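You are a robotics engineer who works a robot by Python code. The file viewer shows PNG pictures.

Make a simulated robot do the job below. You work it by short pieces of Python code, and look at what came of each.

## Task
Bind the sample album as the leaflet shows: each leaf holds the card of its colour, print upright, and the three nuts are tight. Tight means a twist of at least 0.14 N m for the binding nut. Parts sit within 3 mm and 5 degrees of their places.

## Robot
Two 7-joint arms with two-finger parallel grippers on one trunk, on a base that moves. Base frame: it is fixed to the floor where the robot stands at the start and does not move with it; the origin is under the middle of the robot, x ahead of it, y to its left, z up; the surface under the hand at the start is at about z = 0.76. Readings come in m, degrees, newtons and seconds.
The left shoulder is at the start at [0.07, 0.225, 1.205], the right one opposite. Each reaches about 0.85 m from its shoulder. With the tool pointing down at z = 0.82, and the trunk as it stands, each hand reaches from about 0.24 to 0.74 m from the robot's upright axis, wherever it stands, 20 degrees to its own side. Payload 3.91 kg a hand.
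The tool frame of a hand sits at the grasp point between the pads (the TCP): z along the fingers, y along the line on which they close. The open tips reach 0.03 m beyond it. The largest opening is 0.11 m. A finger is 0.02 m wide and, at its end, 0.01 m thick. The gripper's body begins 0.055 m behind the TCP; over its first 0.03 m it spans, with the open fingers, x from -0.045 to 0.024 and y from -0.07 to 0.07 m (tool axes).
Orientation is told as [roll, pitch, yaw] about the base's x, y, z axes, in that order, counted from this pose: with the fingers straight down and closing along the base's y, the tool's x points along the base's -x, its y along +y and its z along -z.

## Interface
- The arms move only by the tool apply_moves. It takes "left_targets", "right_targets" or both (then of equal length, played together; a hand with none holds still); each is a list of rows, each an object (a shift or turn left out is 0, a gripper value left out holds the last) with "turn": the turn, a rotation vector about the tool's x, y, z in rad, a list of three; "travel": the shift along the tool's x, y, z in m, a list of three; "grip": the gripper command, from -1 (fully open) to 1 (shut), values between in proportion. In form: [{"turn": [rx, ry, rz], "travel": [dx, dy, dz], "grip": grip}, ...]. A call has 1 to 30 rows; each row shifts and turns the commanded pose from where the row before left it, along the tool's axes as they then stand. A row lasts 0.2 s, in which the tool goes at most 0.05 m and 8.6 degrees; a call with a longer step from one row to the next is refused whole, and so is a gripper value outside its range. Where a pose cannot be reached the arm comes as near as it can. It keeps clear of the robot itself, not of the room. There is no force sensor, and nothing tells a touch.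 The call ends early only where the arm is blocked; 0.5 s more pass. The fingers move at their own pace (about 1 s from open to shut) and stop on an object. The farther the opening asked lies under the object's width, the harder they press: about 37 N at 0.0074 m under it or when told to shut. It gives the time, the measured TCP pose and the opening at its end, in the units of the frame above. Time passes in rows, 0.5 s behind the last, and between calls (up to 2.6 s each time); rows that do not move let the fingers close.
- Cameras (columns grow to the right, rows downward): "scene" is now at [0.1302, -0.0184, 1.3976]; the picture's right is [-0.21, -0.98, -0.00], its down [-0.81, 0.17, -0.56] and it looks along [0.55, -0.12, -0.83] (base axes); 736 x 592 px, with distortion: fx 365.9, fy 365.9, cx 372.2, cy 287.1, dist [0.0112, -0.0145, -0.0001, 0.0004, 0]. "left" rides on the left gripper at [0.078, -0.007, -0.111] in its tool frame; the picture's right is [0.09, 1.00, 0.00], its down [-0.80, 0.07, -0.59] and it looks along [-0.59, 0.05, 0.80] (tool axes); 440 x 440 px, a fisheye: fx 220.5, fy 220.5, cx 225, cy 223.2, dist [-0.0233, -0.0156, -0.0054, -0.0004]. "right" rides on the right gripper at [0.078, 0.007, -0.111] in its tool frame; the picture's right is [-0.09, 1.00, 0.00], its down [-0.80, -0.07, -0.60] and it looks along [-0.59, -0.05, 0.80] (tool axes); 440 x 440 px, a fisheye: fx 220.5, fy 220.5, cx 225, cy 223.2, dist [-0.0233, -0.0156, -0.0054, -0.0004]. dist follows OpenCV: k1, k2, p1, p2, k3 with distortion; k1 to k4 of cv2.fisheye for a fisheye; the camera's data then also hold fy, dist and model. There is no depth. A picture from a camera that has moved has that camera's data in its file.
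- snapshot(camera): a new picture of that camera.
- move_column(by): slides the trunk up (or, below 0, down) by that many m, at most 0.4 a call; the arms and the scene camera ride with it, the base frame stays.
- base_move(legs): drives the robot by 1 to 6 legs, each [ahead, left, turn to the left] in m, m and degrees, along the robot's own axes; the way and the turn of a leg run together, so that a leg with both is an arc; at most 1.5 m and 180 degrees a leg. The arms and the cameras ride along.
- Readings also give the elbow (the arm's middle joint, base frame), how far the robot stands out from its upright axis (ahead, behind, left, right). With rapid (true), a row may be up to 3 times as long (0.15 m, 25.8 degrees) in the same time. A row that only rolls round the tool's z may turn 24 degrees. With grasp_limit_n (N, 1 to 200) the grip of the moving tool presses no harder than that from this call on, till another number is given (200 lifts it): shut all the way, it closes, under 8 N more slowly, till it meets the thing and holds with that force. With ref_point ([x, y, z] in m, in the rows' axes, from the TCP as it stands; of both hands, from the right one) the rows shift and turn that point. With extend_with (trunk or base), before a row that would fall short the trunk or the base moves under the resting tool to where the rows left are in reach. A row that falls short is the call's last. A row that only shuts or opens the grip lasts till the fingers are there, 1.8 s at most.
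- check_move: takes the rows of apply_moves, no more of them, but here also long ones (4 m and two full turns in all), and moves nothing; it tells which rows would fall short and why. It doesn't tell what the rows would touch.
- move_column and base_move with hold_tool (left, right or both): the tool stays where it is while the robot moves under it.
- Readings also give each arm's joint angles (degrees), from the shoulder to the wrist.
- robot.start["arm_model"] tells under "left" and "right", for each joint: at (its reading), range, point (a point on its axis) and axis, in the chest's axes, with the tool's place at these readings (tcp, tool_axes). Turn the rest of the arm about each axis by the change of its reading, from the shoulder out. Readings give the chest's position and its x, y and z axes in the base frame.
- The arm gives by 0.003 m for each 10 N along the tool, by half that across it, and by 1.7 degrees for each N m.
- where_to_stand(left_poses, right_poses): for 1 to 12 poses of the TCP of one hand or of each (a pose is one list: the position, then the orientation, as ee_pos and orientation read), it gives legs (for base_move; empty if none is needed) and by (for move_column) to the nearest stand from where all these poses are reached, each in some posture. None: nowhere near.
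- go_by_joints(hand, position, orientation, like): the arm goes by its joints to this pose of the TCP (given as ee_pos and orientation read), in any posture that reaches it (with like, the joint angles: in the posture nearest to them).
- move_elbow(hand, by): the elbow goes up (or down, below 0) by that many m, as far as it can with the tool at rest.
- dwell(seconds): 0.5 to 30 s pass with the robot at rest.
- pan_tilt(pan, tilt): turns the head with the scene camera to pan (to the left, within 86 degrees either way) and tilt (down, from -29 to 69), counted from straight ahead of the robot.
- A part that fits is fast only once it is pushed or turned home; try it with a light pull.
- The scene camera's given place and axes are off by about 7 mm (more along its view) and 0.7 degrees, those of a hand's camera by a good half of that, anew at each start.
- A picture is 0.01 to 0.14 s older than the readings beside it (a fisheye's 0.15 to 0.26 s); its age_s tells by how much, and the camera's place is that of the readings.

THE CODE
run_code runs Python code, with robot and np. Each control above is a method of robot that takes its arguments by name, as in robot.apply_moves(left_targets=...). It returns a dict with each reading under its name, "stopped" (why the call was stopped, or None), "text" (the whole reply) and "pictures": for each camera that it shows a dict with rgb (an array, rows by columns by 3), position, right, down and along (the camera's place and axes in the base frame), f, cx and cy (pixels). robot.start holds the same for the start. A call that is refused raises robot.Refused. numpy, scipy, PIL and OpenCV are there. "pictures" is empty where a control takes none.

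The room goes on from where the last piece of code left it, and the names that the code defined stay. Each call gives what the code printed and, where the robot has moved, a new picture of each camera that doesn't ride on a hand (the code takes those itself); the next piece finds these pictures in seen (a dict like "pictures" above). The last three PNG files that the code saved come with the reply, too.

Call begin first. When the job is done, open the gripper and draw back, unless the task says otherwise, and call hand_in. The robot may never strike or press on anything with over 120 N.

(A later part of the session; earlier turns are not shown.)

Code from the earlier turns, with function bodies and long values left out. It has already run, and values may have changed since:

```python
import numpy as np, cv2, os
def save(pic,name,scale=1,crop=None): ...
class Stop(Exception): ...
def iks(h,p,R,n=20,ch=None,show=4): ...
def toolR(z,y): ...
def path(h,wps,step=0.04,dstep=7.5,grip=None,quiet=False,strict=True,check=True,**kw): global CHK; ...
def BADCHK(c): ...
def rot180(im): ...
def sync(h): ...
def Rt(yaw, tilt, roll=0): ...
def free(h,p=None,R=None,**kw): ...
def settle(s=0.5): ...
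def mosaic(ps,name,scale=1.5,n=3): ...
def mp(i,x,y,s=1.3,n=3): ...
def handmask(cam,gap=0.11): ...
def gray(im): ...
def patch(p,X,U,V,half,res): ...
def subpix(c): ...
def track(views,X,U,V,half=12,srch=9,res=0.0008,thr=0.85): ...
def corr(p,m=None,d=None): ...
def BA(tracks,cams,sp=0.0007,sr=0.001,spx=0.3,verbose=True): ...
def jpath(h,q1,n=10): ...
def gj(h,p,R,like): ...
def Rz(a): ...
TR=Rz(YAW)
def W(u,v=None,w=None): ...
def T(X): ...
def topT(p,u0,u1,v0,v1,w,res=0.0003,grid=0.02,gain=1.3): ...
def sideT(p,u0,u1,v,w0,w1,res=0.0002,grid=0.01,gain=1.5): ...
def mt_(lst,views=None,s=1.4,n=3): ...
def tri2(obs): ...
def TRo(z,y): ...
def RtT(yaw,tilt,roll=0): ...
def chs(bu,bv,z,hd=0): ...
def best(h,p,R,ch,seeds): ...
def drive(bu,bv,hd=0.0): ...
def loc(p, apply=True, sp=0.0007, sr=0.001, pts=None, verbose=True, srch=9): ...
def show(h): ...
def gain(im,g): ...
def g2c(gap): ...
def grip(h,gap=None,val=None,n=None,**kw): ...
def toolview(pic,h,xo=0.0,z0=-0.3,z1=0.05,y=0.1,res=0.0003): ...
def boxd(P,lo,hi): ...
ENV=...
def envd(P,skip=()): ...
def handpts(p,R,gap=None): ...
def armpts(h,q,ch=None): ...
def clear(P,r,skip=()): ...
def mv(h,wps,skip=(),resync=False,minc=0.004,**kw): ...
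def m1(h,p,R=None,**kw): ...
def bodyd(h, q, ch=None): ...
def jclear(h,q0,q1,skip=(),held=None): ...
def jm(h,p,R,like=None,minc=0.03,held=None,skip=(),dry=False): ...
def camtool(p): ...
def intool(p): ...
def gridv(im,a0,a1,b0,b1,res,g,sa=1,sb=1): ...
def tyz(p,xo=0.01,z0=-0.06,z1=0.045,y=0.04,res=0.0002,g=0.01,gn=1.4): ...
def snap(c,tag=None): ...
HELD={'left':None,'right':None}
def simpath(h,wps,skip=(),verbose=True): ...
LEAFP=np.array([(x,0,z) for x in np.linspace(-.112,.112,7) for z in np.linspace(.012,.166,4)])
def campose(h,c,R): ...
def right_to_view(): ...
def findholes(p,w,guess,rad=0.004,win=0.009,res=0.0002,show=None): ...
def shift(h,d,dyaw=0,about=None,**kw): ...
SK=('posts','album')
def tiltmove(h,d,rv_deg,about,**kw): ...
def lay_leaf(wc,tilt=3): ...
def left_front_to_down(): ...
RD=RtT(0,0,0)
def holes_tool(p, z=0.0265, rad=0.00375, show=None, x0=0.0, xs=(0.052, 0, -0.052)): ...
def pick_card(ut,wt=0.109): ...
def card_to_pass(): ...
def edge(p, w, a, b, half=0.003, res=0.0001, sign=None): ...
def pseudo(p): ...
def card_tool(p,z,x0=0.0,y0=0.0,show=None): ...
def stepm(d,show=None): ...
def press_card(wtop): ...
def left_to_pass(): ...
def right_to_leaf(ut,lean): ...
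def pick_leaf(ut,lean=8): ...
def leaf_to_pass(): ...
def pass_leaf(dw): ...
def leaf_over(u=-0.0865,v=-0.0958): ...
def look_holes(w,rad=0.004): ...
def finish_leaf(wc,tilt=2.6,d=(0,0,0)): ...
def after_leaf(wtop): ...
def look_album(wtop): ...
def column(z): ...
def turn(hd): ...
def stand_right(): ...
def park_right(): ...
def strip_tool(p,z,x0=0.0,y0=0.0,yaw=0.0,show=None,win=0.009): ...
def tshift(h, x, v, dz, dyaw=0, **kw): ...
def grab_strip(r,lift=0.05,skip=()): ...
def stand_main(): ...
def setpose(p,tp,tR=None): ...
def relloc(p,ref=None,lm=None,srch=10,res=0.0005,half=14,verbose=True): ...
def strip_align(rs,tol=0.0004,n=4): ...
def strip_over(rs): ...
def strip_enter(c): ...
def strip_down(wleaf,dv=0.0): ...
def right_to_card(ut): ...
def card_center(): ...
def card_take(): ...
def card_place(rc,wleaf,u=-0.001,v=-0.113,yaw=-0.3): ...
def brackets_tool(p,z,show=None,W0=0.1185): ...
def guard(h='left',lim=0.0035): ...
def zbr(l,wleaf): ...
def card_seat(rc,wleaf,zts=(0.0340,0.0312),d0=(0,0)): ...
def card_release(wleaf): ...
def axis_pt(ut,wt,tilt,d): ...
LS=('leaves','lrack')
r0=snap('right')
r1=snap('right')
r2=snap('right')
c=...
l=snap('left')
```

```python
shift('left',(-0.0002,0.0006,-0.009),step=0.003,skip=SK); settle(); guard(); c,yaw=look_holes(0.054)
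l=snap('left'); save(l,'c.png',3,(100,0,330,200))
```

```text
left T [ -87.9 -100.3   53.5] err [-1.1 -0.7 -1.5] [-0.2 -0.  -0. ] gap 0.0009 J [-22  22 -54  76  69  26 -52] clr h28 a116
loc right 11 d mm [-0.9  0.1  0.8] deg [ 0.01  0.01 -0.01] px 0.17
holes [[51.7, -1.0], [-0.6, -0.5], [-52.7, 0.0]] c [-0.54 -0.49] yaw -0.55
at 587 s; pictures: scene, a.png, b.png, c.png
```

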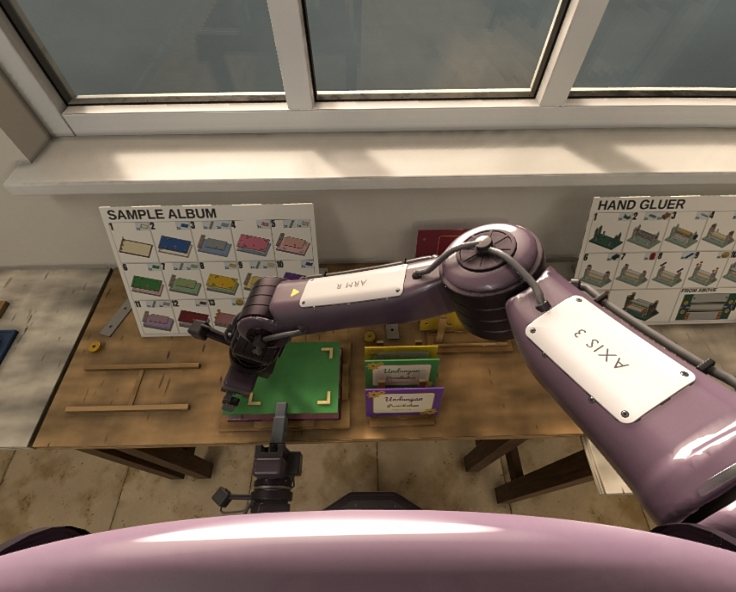

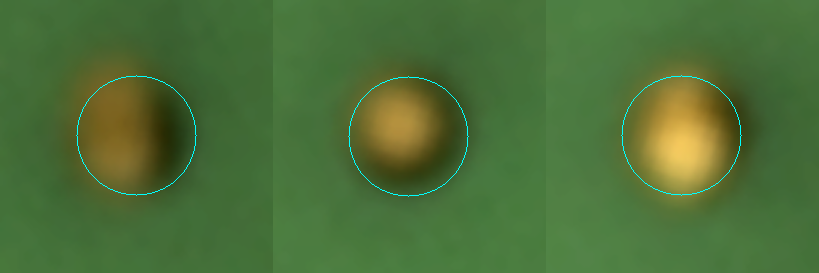

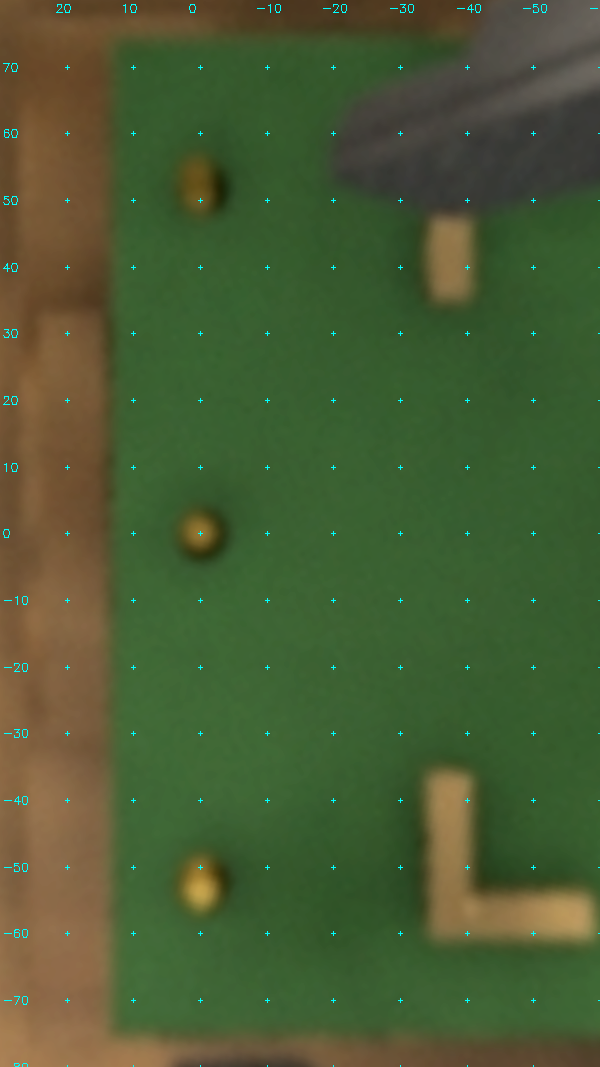

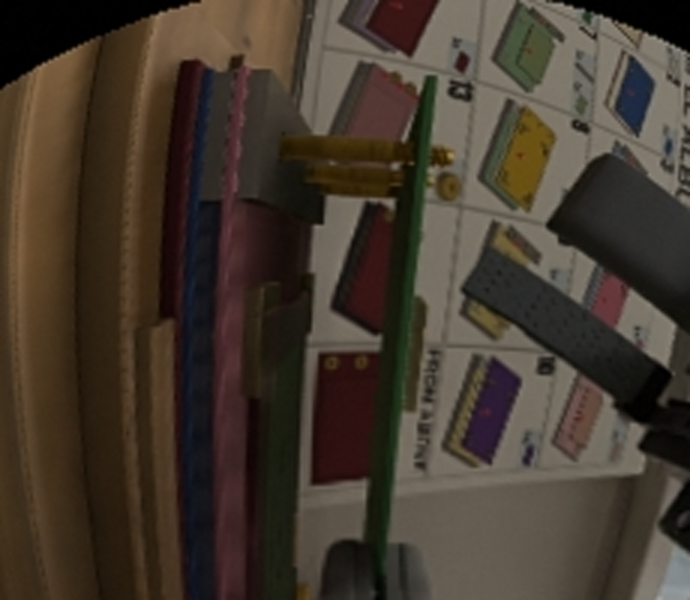

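```python
shift('left',(0.0003,0.0004,0),dyaw=0.5,about=(0,0,0),skip=SK)
finish_leaf(0.034); after_leaf(0.027)
```

```text
left T [-85.4 -99.7  53.2] err [ 0.2  0.3 -1.8] [-0.3  0.2 -0.2] gap 0.0009 J [-22  21 -54  76  69  25 -52] clr h26 a116
left T [-85.3 -99.6  53.3] err [ 0.3  0.3 -1.7] [-0.3  0.2 -0.2] gap 0.0009 J [-22  21 -54  76  69  25 -52] clr h26 a116
left T [-85.9 -99.5  36.3] err [-0.4  0.5 -1.6] [-0.2 -0.2 -0.2] gap 0.0009 J [-21  20 -54  73  68  24 -52] clr h23 a113
left gap 0.0063 None
left T [-116.2  -99.2   36.8] err [-0.7  0.8 -1.1] [-0.3 -0.1 -0.2] gap 0.0062 J [-24  20 -54  73  70  27 -51] clr h21 a143
right T [ -31.1 -381.1  271.6] err [-1.1 -1.1  1.6] [ 0.4 -0.2 -0.2] gap 0.1101 J [ 102   39 -109  128  -72   -8  -23] clr h42 a293
left T [-126.4 -100.2  155.5] err [-1.  -0.3 -2.4] [-0.3 -0.1 -0.2] gap 0.0062 J [-34  35 -57 107  70  20 -68] clr h38 a206
left gap 0.1098 None
left T [-31.1 -80.5 189.3] err [-1.1 -0.5 -0.7] [-0.1  0.2 -0.1] gap 0.1098 J [ 18  70 -41 127 -57 -24 -51] clr h82 a246
left T [  -9.5 -100.5  113.2] err [ 0.5 -0.5 -1.8] [-0.1 -0.1 -0. ] gap 0.1098 J [ 27  46 -54 111 -74 -54 -44] clr h41 a186
loc left 3 d mm [0.1 0.1 1.1] deg [ 0.   -0.01  0.03] px 0.44
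at 603 s; pictures: scene, a.png, b.png
```

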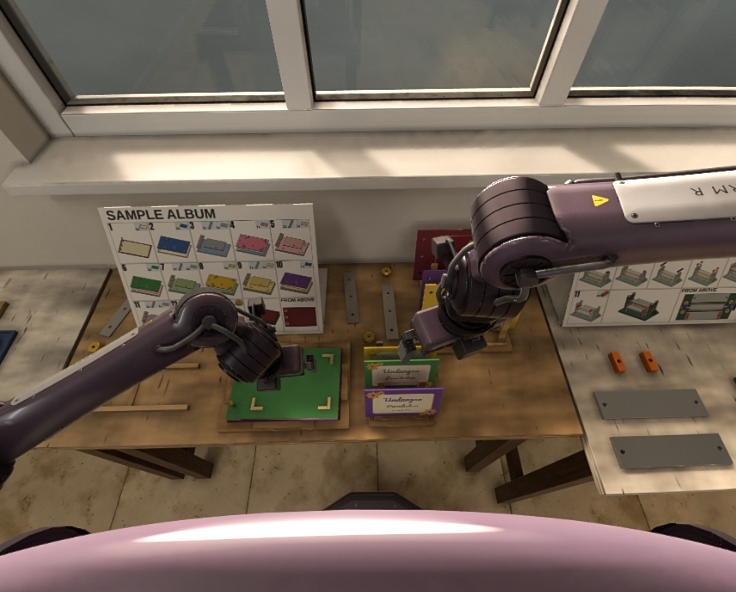

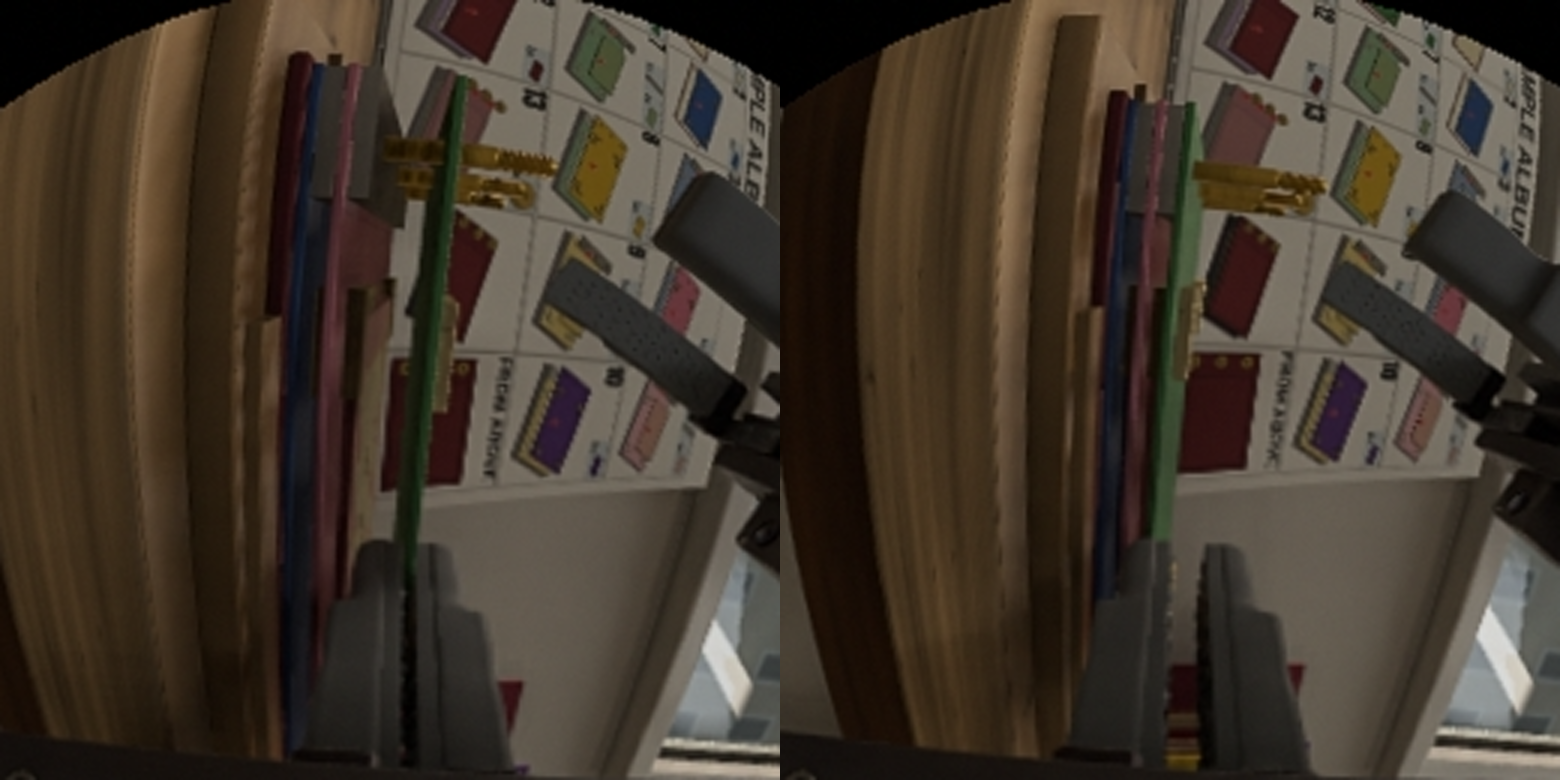

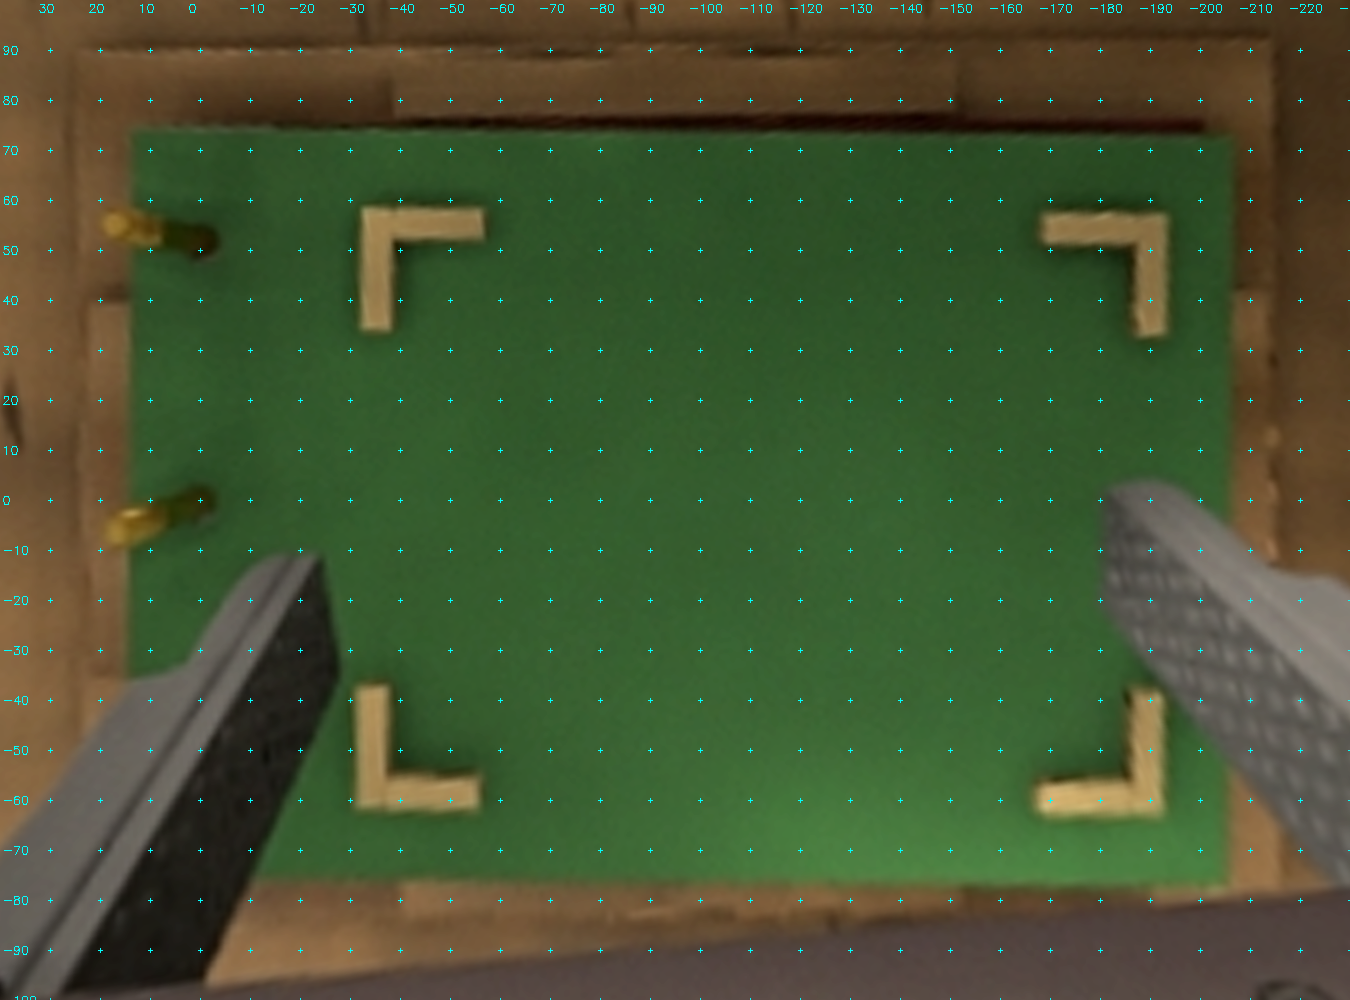

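```python
def stand_left():
    park_right(); m1('left',(-0.01,-0.14,0.29),RtT(-50,25,-40))
    drive(-0.40,0.04); column(1.22); show('left'); show('right')
stand_left()
grip('left',0.046,n=1)
mv('left',[(W(0.08,0.32,0.17),RtT(-17,10,0)),(W(0.15,0.339,0.11),RtT(-17,0,0))],minc=0.01); settle()
l=snap('left'); loc(l); save(l,'a.png',2); save(topT(l,0.06,0.31,0.22,0.41,0.004,res=0.00025,grid=0.01,gain=1.6),'b.png')
```

```text
right T [ -39.7 -561.7  341.3] err [ 0.3 -1.7  1.3] [ 0.3 -0.2 -0.1] gap 0.1101 J [ 101   93 -103  115  -67   40  -51] clr h140 a318
left T [ -11.9 -141.5  290.9] err [-1.9 -1.5  0.9] [-0.1  0.2 -0. ] gap 0.1098 J [ 59  61 -62 132 -76 -17 -37] clr h56 a332
base [-0.4001  0.0385] 0.5199999999999996 None chest [-0.3959  0.0373  0.559 ]
chest z 1.2221
left T [ -1.9 172.8 191.8] elbow [-0.19  0.52  0.39] J [58.5, 61.1, -61.4, 132.1, -75.3, -17.4, -37.2]
right T [ -25.2 -247.7  244.1] elbow [-0.32 -0.49  0.46] J [101.1, 92.4, -103.5, 115.2, -67.3, 39.5, -50.7]
left gap 0.046 None
left T [148.3 340.8 109.8] err [-1.7  1.8 -0.2] [0. 0. 0.] gap 0.046 J [  89   44 -106   75  -74    3  -76] clr h32 a92
loc: few 1
at 616 s; pictures: scene, a.png, b.png
```

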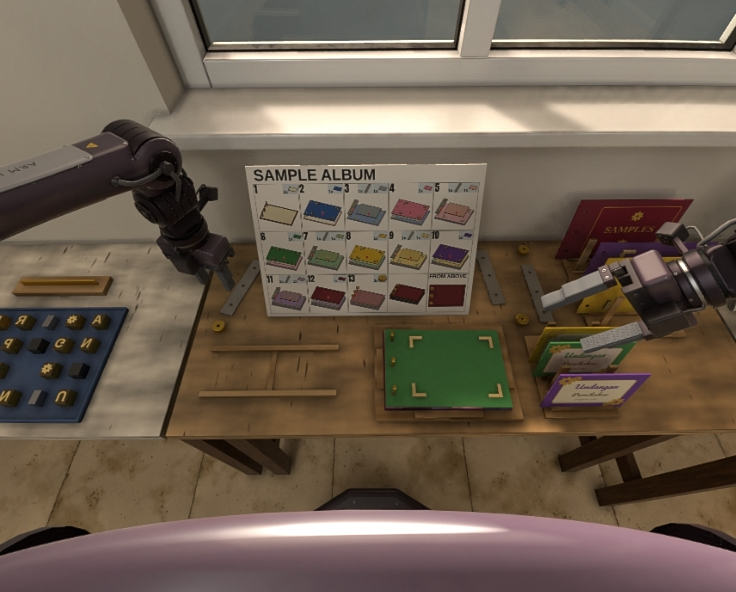

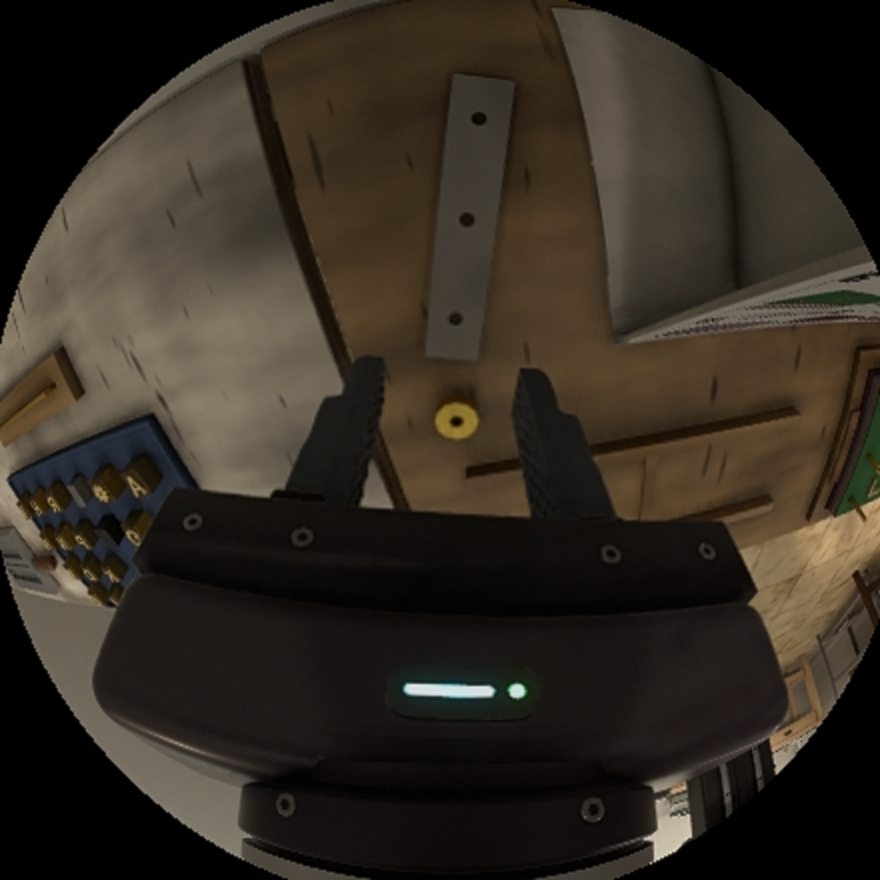

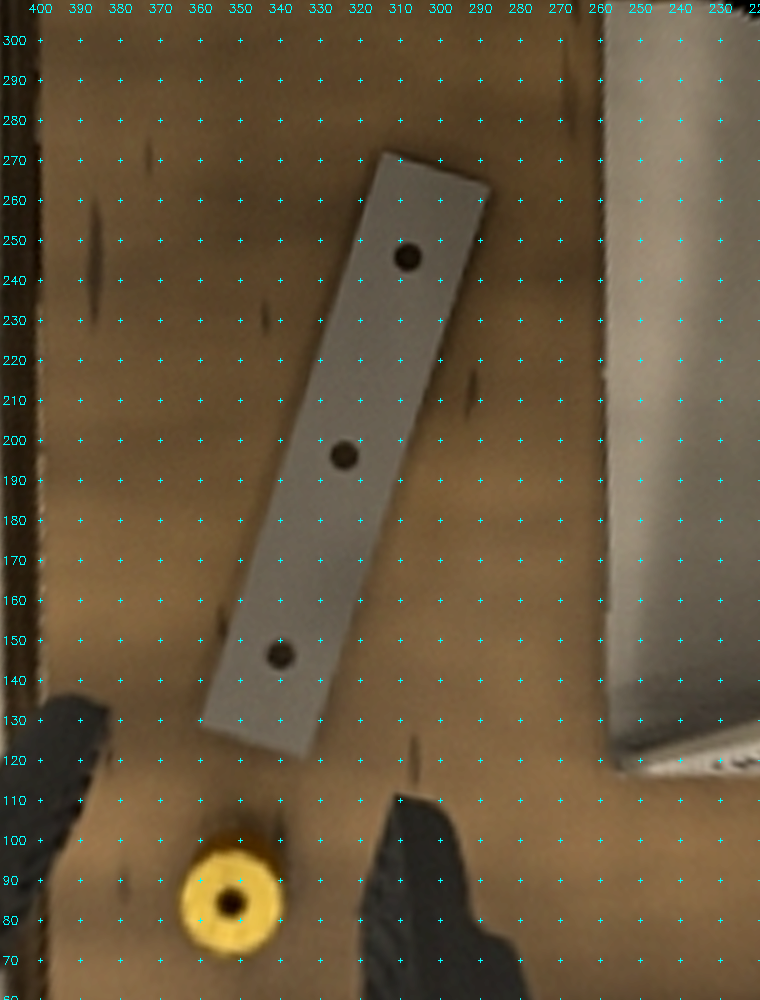

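```python
def grab_strip(r,lift=0.05,skip=(),xo=0.0,minc=0.003):
    sk=('table',)+tuple(skip)
    tshift('left',r[0]-xo,r[1]-np.radians(r[3])*xo,r[2]-0.031,dyaw=r[3],step=0.008,skip=sk,minc=minc); settle(); guard()
    l=snap('left'); r=strip_tool(l,0.031,x0=xo)
    if abs(r[2]-0.031)>0.003: raise Stop('height')
    tshift('left',r[0]-xo,r[1],r[2]-0.0266,step=0.003,skip=sk,minc=minc); settle()
    l=snap('left'); r=strip_tool(l,0.027,x0=xo)
    grip('left',val=1,n=2)
    shift('left',(0,0,lift),step=0.01,skip=sk,minc=minc)
    l=snap('left'); r=strip_tool(l,0.027,x0=xo,show='c.png'); save(l,'a.png',1.5)
    HELD['left']=np.array([(x+xo,y,0.03) for x in(-.075,0,.075) for y in(-.014,.014)])
    return r
m1('left',(0.1693,0.3326,0.06),RtT(-17.8,0,0),step=0.015); settle()
l=snap('left'); r=strip_tool(l,0.056,x0=0.028)
rs=grab_strip(r,xo=0.028,lift=0.03)
```

```text
left T [169.6 333.   58.6] err [ 0.3  0.4 -1.4] [-0.   0.3  0.2] gap 0.046 J [  83   37 -107   64  -68    4  -79] clr h10 a52
strip in tool: x 29.30 v -1.28 ztop 56.02 yaw -0.36 midres [-0.1 -0.1]
left T [170.6 331.9  34.8] err [ 0.4  0.8 -0.2] [0.1 0.4 0.1] gap 0.046 J [  81   35 -108   61  -66    4  -80] clr h4 a41
strip in tool: x 27.67 v -0.37 ztop 31.06 yaw 0.14 midres [-0.1  -0.02]
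left T [169.6 331.4  29.2] err [-0.1  0.5 -1.3] [0.1 0.3 0.1] gap 0.046 J [  80   35 -108   60  -65    4  -81] clr h4 a40
strip in tool: x 27.60 v -0.00 ztop 26.90 yaw 0.14 midres [-0.08 -0.01]
left gap 0.0266 None
left T [168.9 331.4  59.4] err [-0.8  0.5 -1.1] [ 0.3 -0.2  0.1] gap 0.0266 J [  83   37 -107   65  -68    4  -79] clr h4 a53
strip in tool: x 27.40 v 0.16 ztop 26.47 yaw 0.45 midres [-0.03 -0.03]
at 623 s; pictures: scene, c.png, a.png
```

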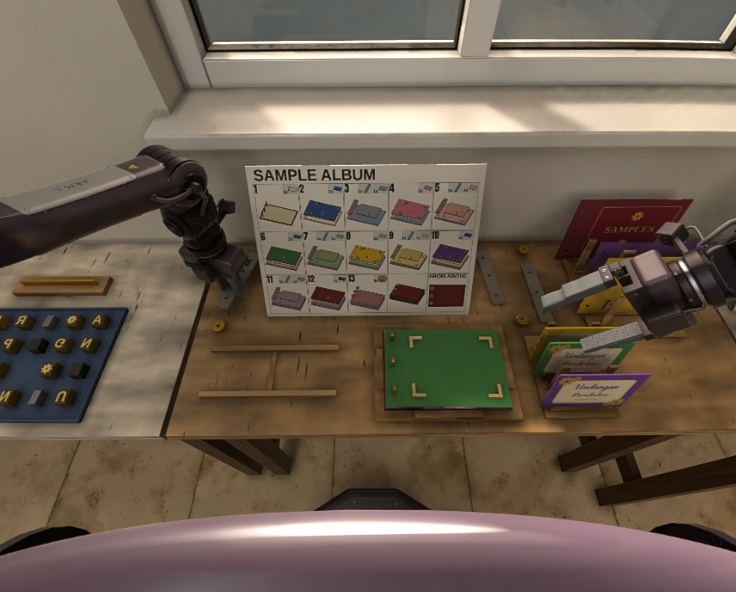

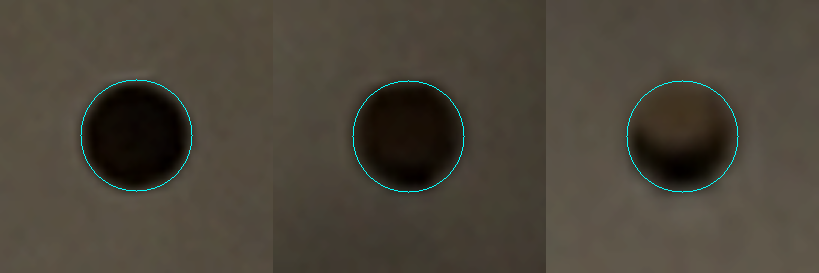

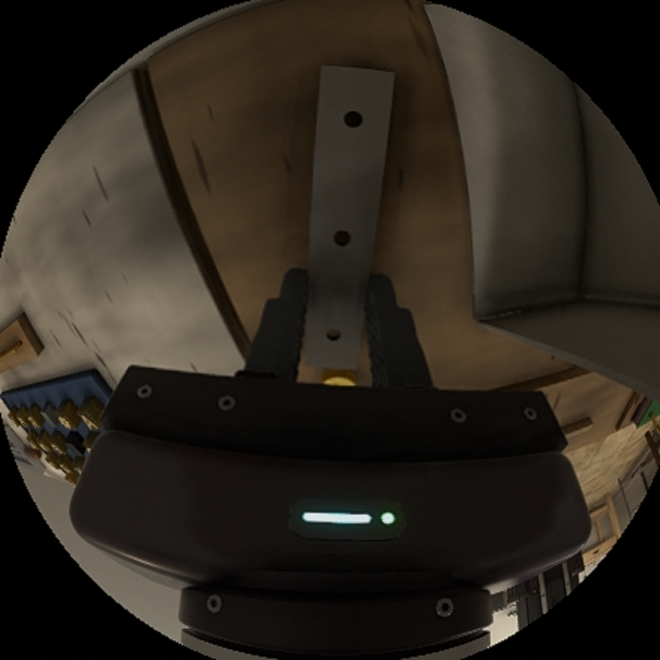

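```python
mv('left',[(W(0.12,0.345,0.10),RtT(-15,0,0)),(W(0.0,0.30,0.14),RD)],step=0.025,minc=0.003)
def strip_align(rs,tol=0.0006,n=4):
    x,v,z,yw=rs
    for i in range(n):
        settle(); l=snap('left'); q=relloc(l)
        c=T(q['tp']+q['tR']@np.array([x,-v,z+0.004])); ax=(q['tR'][:,0]@TR); ya=np.degrees(np.arctan2(ax[1],ax[0]))+yw
        print('  strip centre',np.round(c*1e3,2),'yaw %.2f'%ya)
        if np.linalg.norm(c[:2])<tol and abs(ya)<0.3: return c
        if np.linalg.norm(c[:2])>0.005: raise Stop('off')
        shift('left',(-c[0]*0.65,-c[1]*0.65,(0.0625-c[2])*0.6),dyaw=-ya*0.7 if abs(ya)>0.2 else 0,about=c,skip=SK)
    raise Stop('not aligned')
def strip_over(rs):
    R=RtT(-rs[3],0,0)
    mv('left',[(W(-rs[0],0.02,0.14),R),(W(-rs[0],-rs[1],0.11),R)],step=0.025,dstep=6,skip=SK)
    m1('left',(-rs[0],-rs[1],0.063+rs[2]+0.004),R,step=0.006,skip=SK)
    return strip_align(rs)
def strip_enter(c):
    shift('left',(-c[0]*0.3,-c[1]*0.3,0.054-c[2]),step=0.002,skip=SK); settle()
    l=snap('left'); relloc(l); save(l,'a.png',4,(150,50,300,270)); holes_tool(l,rs[2],x0=rs[0],show='c.png')
c=strip_over(rs); strip_enter(c)
```

```text
left T [ -1.  301.8 140. ] err [-1.   1.8 -0. ] [-0.1 -0.1  0. ] gap 0.0266 J [  98   62 -111  118  -76   -3  -36] clr h24 a221
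left T [-28.4   1.5 109.9] err [-1.   1.7 -0.1] [-0.  0. -0.] gap 0.0266 J [  96    4 -112  101  -68    2    5] clr h69 a182
left T [-28.   -0.1  92.8] err [-0.6  0.  -0.7] [-0.  0. -0.] gap 0.0266 J [  94    4 -113  100  -67    0    4] clr h63 a165
relloc n 17 TCP [-29.35   1.19  92.81] was [-28.5   0.7  93.7] rot [ 0.01  0.09 -0.54] px 0.5
  strip centre [-2.   1.1 62.3] yaw -0.09
left T [-27.1   0.8  93.2] err [-1.   1.7 -0.4] [ 0.   0.1 -0. ] gap 0.0266 J [  94    4 -113  100  -67    0    4] clr h64 a165
relloc n 17 TCP [-28.24   0.49  92.47] was [-26.5   0.8  93.6] rot [-0.01  0.06 -0.56] px 0.46
  strip centre [-0.87  0.37 61.97] yaw -0.11
left T [-27.1   0.9  93.2] err [-1.6  2.  -0.7] [-0.  0. -0.] gap 0.0266 J [  94    4 -113  100  -67    0    4] clr h64 a165
relloc n 17 TCP [-28.17   0.61  92.33] was [-26.4   0.7  93.6] rot [-0.02  0.06 -0.58] px 0.51
  strip centre [-0.8   0.49 61.83] yaw -0.13
left T [-26.3  -1.8  94.1] err [-1.3 -0.4 -0.2] [ 0.   0.1 -0. ] gap 0.0266 J [  94    4 -113   99  -67    1    4] clr h64 a166
relloc n 17 TCP [-27.3   -0.49  92.64] was [-25.5  -1.   94.7] rot [ 0.03  0.09 -0.58] px 0.5
  strip centre [ 0.05 -0.59 62.13] yaw -0.13
left T [-27.2   0.3  84.6] err [-2.2  1.6 -1.6] [ 0.   0.1 -0.1] gap 0.0266 J [  93    3 -114   98  -66    0    4] clr h56 a158
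relloc n 17 TCP [-27.89  -0.41  84.8 ] was [-27.   -0.3  85.8] rot [ 0.02  0.11 -0.51] px 0.51
at 635 s; pictures: scene, a.png, c.png
```

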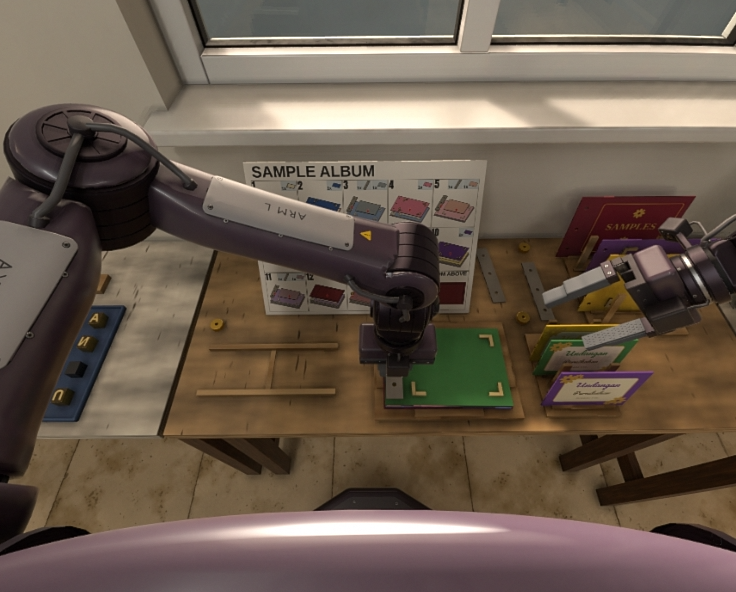

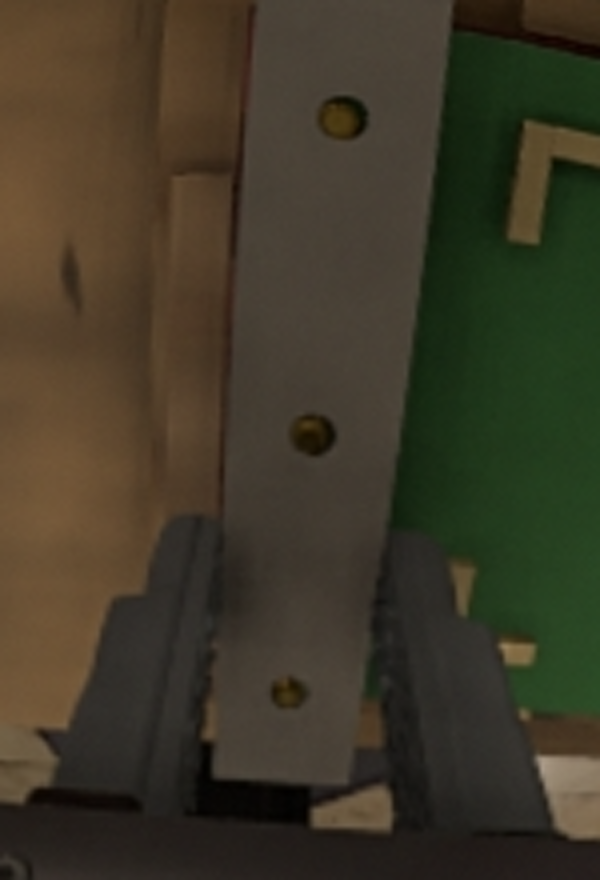

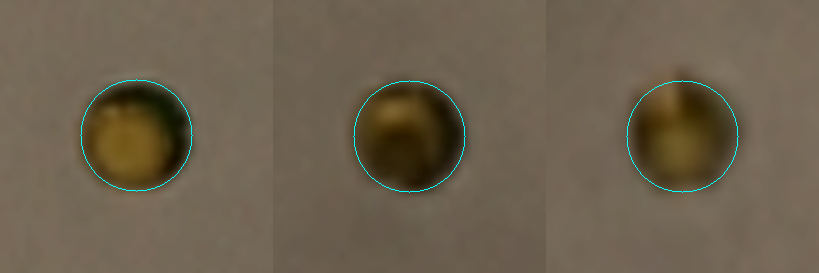

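```python
def strip_down(wleaf,dv=0.0,go_up=True):
    shift('left',(0,dv,wleaf+0.0004-0.054),step=0.005,skip=SK); guard()
    grip('left',0.036,n=2); HELD['left']=None
    shift('left',(0,0,0.105-wleaf-0.02),step=0.015,skip=SK)
    l=snap('left'); save(l,'a.png',2)
strip_down(0.027,0.0003)
m1('left',(-0.02,0.16,0.17),RD); grip('left',0.11,n=1)
column(1.32); drive(-0.41,-0.275); show('left'); show('right')
m1('left',(-0.02,-0.06,0.22),RD)
right_to_card(0.0046)
```

```text
left T [-25.5  -1.1  70. ] err [-0.5 -0.1 10.4] [-0.  -0.3  0.2] gap 0.0267 J [  92    2 -115   96  -65   -2    3] clr h30 a142
contact? [-0.0005 -0.0001  0.0104]
Traceback (most recent call last):
  File "code94", line 7, in <module>
    strip_down(0.027,0.0003)
    ~~~~~~~~~~^^^^^^^^^^^^^^
  File "code94", line 3, in strip_down
    shift('left',(0,dv,wleaf+0.0004-0.054),step=0.005,skip=SK); guard()
                                                                ~~~~~^^
  File "code82", line 17, in guard
    if np.abs(e).max()>lim: print('contact?',e); raise Stop('contact')
                                                 ^^^^^^^^^^^^^^^^^^^^^
Stop: contact
at 637 s; pictures: scene
```

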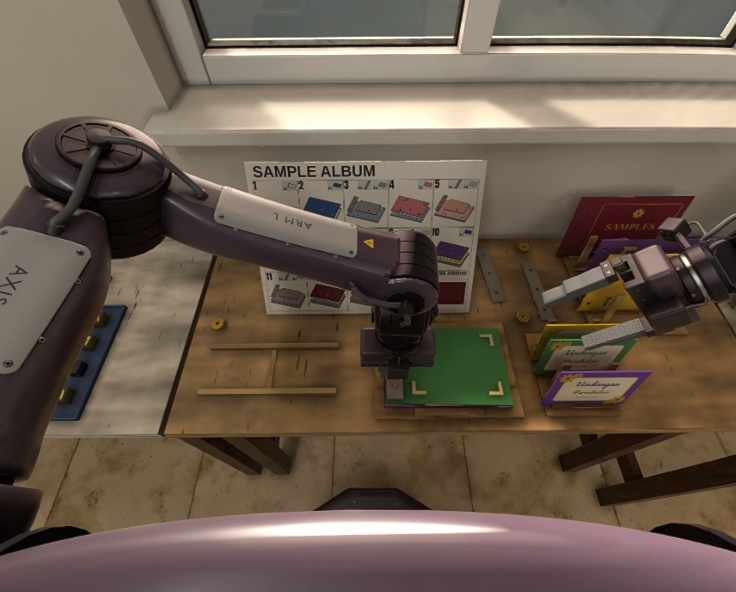

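```python
l0=snap('left')
shift('left',(0,0,0.0105),step=0.003,skip=SK); settle()
l=snap('left'); relloc(l); mosaic([l0['rgb'][30:270,130:330],l['rgb'][30:270,130:330]],'a.png',4,2)
s=snap('scene'); save(s,'b.png',6,(350,300,470,430))
r_=snap('right'); save(r_,'c.png',2)
```

```text
left T [-25.4  -1.   70.4] err [-0.4 -0.   0.3] [ 0.  -0.   0.1] gap 0.0266 J [  92    3 -115   97  -65   -2    3] clr h40 a143
relloc n 14 TCP [-26.9    0.09  69.83] was [-26.1  -0.6  71.6] rot [-0.05  0.16 -0.49] px 0.59
at 638 s; pictures: scene, a.png, b.png, c.png
```

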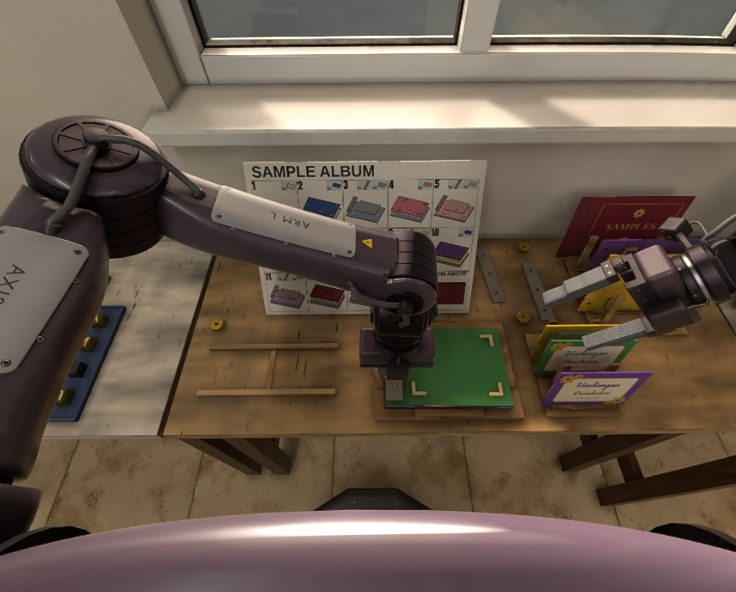

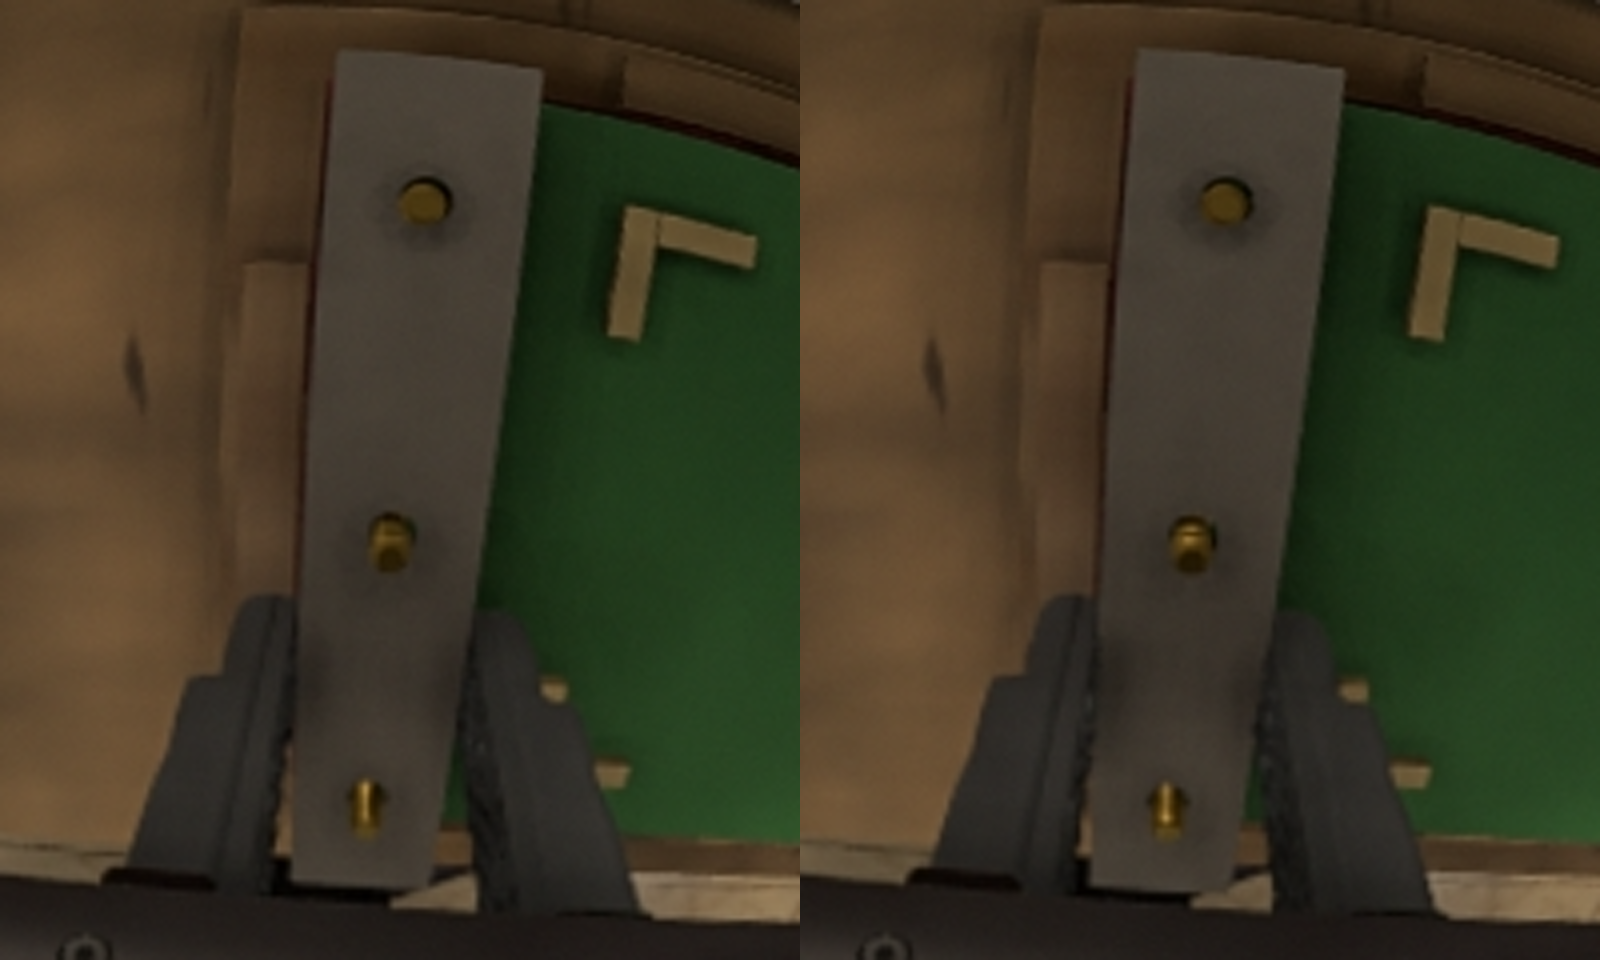

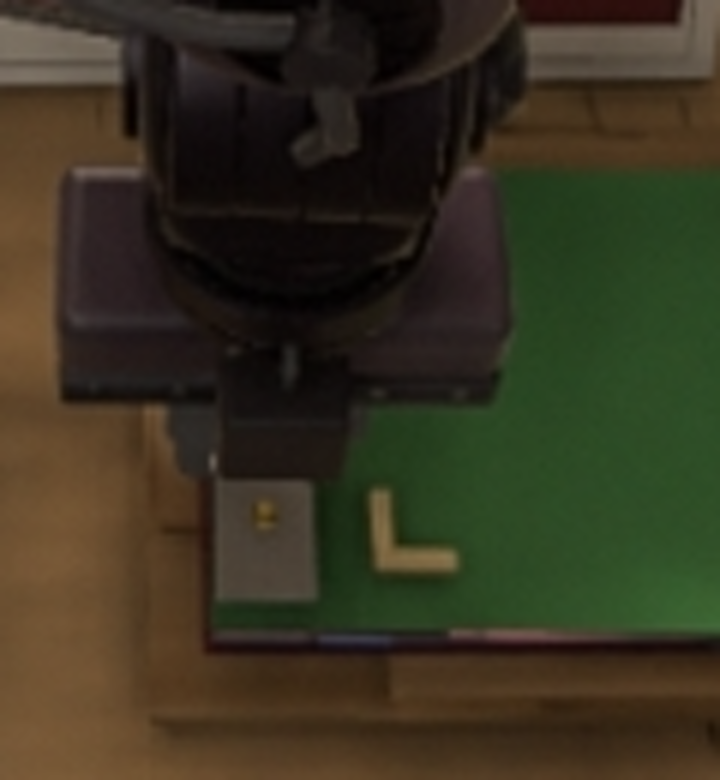

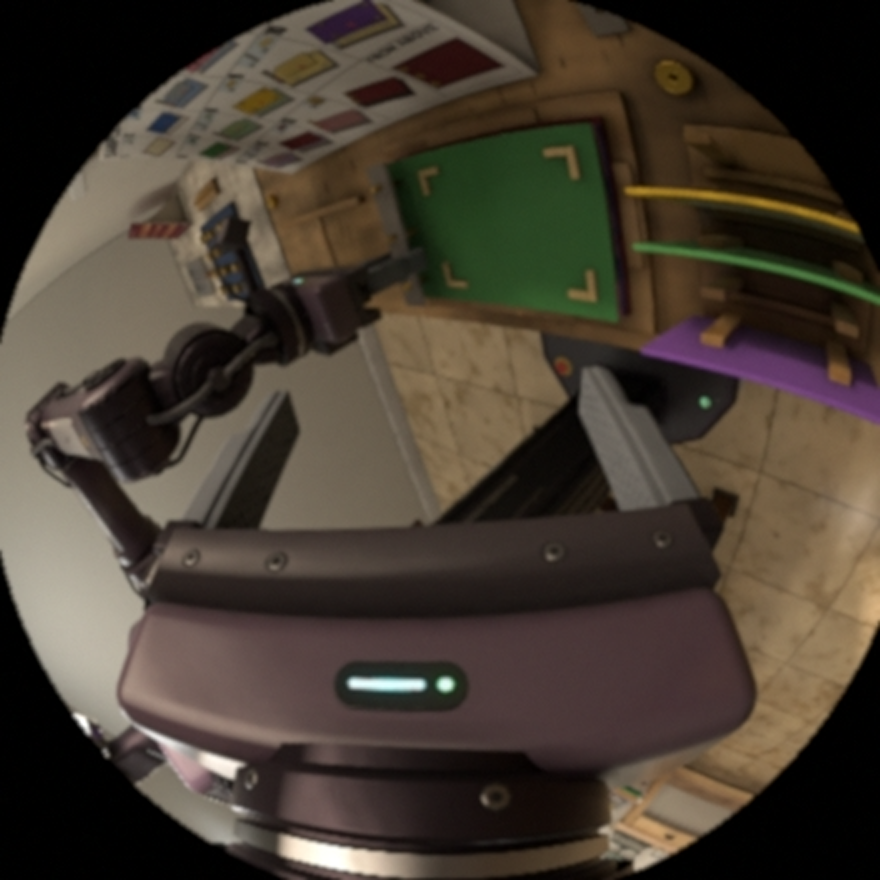

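```python
q=pseudo(l)
ims=[]
for z in(0.0215,0.0105):
    ims.append(np.hstack([topT(q,x-0.01,x+0.01,-0.01,0.01,0.1-z,res=0.00005,grid=0.005,gain=2) for x in(0.0794,0.0274,-0.0246)]))
save(np.vstack(ims),'a.png')
for z in (0.0215,):
    print(edge(q,0.1-z,(0.04,0.014),(0.06,0.014)),edge(q,0.1-z,(0.04,-0.014),(0.06,-0.014)),edge(q,0.1-z,(0.1024,0.01),(0.1024,-0.01),0.005),edge(q,0.1-z,(-0.0476,0.008),(-0.0476,-0.008),0.005),edge(q,0.1-z,(0.09,0.014),(0.1,0.014)),edge(q,0.1-z,(0.09,-0.014),(0.1,-0.014)))
```

```text
[0.05   0.0143] [ 0.05   -0.0144] [0.1024 0.    ] [-0.0512  0.    ] [0.095  0.0144] [ 0.095  -0.0143]
at 638 s; pictures: a.png
```

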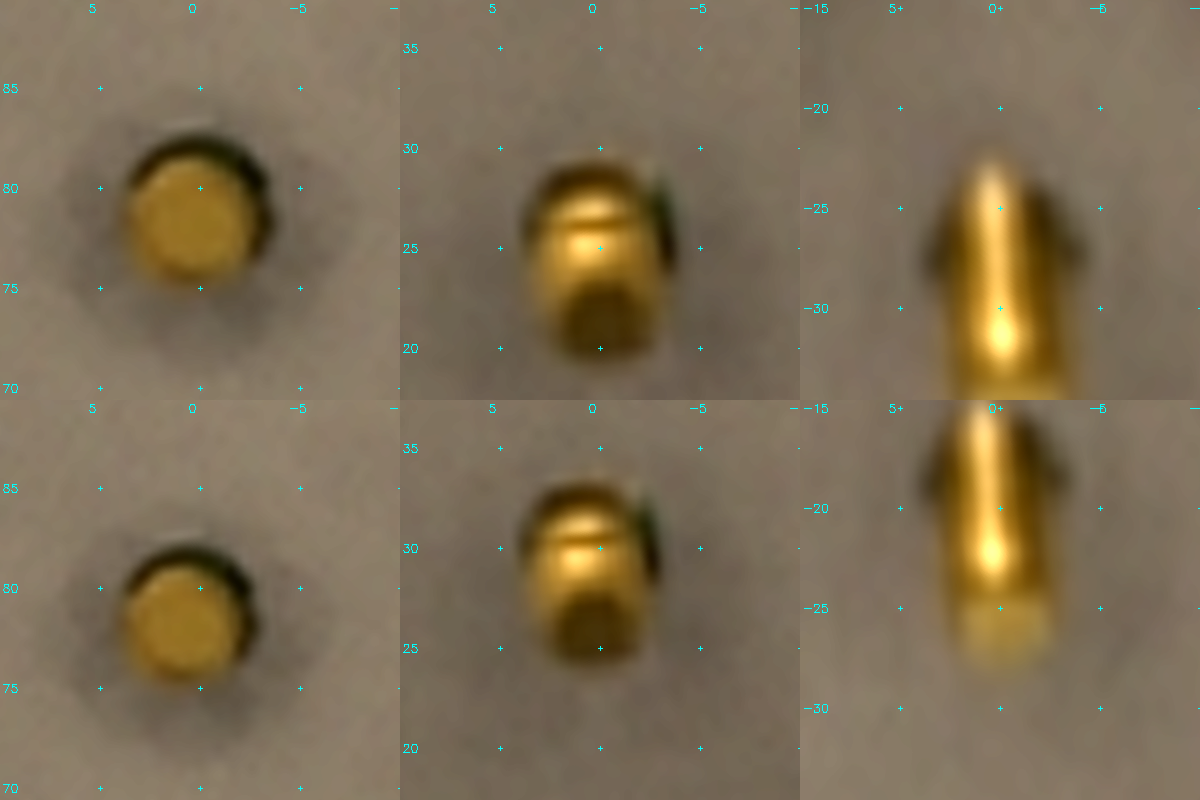

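```python
shift('left',(-0.001,0.0002,0.002),dyaw=0.3,about=(0,0,0),skip=SK); settle()
def holeview(z,zt,x0):
    l=snap('left'); q=pseudo(l); print('width',(edge(q,0.1-z,(x0+0.013,0.014),(x0+0.033,0.014))-edge(q,0.1-z,(x0+0.013,-0.014),(x0+0.033,-0.014)))[1],'TCP',T(l['tp'])*1e3)
    return np.hstack([topT(q,x-0.008,x+0.008,-0.008,0.008,0.1-z,res=0.00005,grid=0.004,gain=2) for x in x0+np.array((0.052,0,-0.052))])
ims=[holeview(0.0183,0,0.0272)]
shift('left',(0,0,-0.005),step=0.0015,skip=SK); settle(); ims.append(holeview(0.0183,0,0.0272)); guard(lim=0.003)
save(np.vstack(ims),'a.png')
```

```text
left T [-26.8  -0.   71.7] err [-0.8  0.9 -0.4] [0.  0.1 0.1] gap 0.0266 J [  92    3 -115   97  -65   -1    3] clr h42 a144
width 0.02787896164488289 TCP [-27.4659  -0.228   72.3002]
left T [-27.2  -1.5  66.7] err [-1.2 -0.6 -0.4] [0.1 0.1 0.1] gap 0.0266 J [  91    3 -115   97  -65   -2    3] clr h37 a139
width 0.027973139382820644 TCP [-27.2724  -0.4479  66.9622]
at 641 s; pictures: scene, a.png
```

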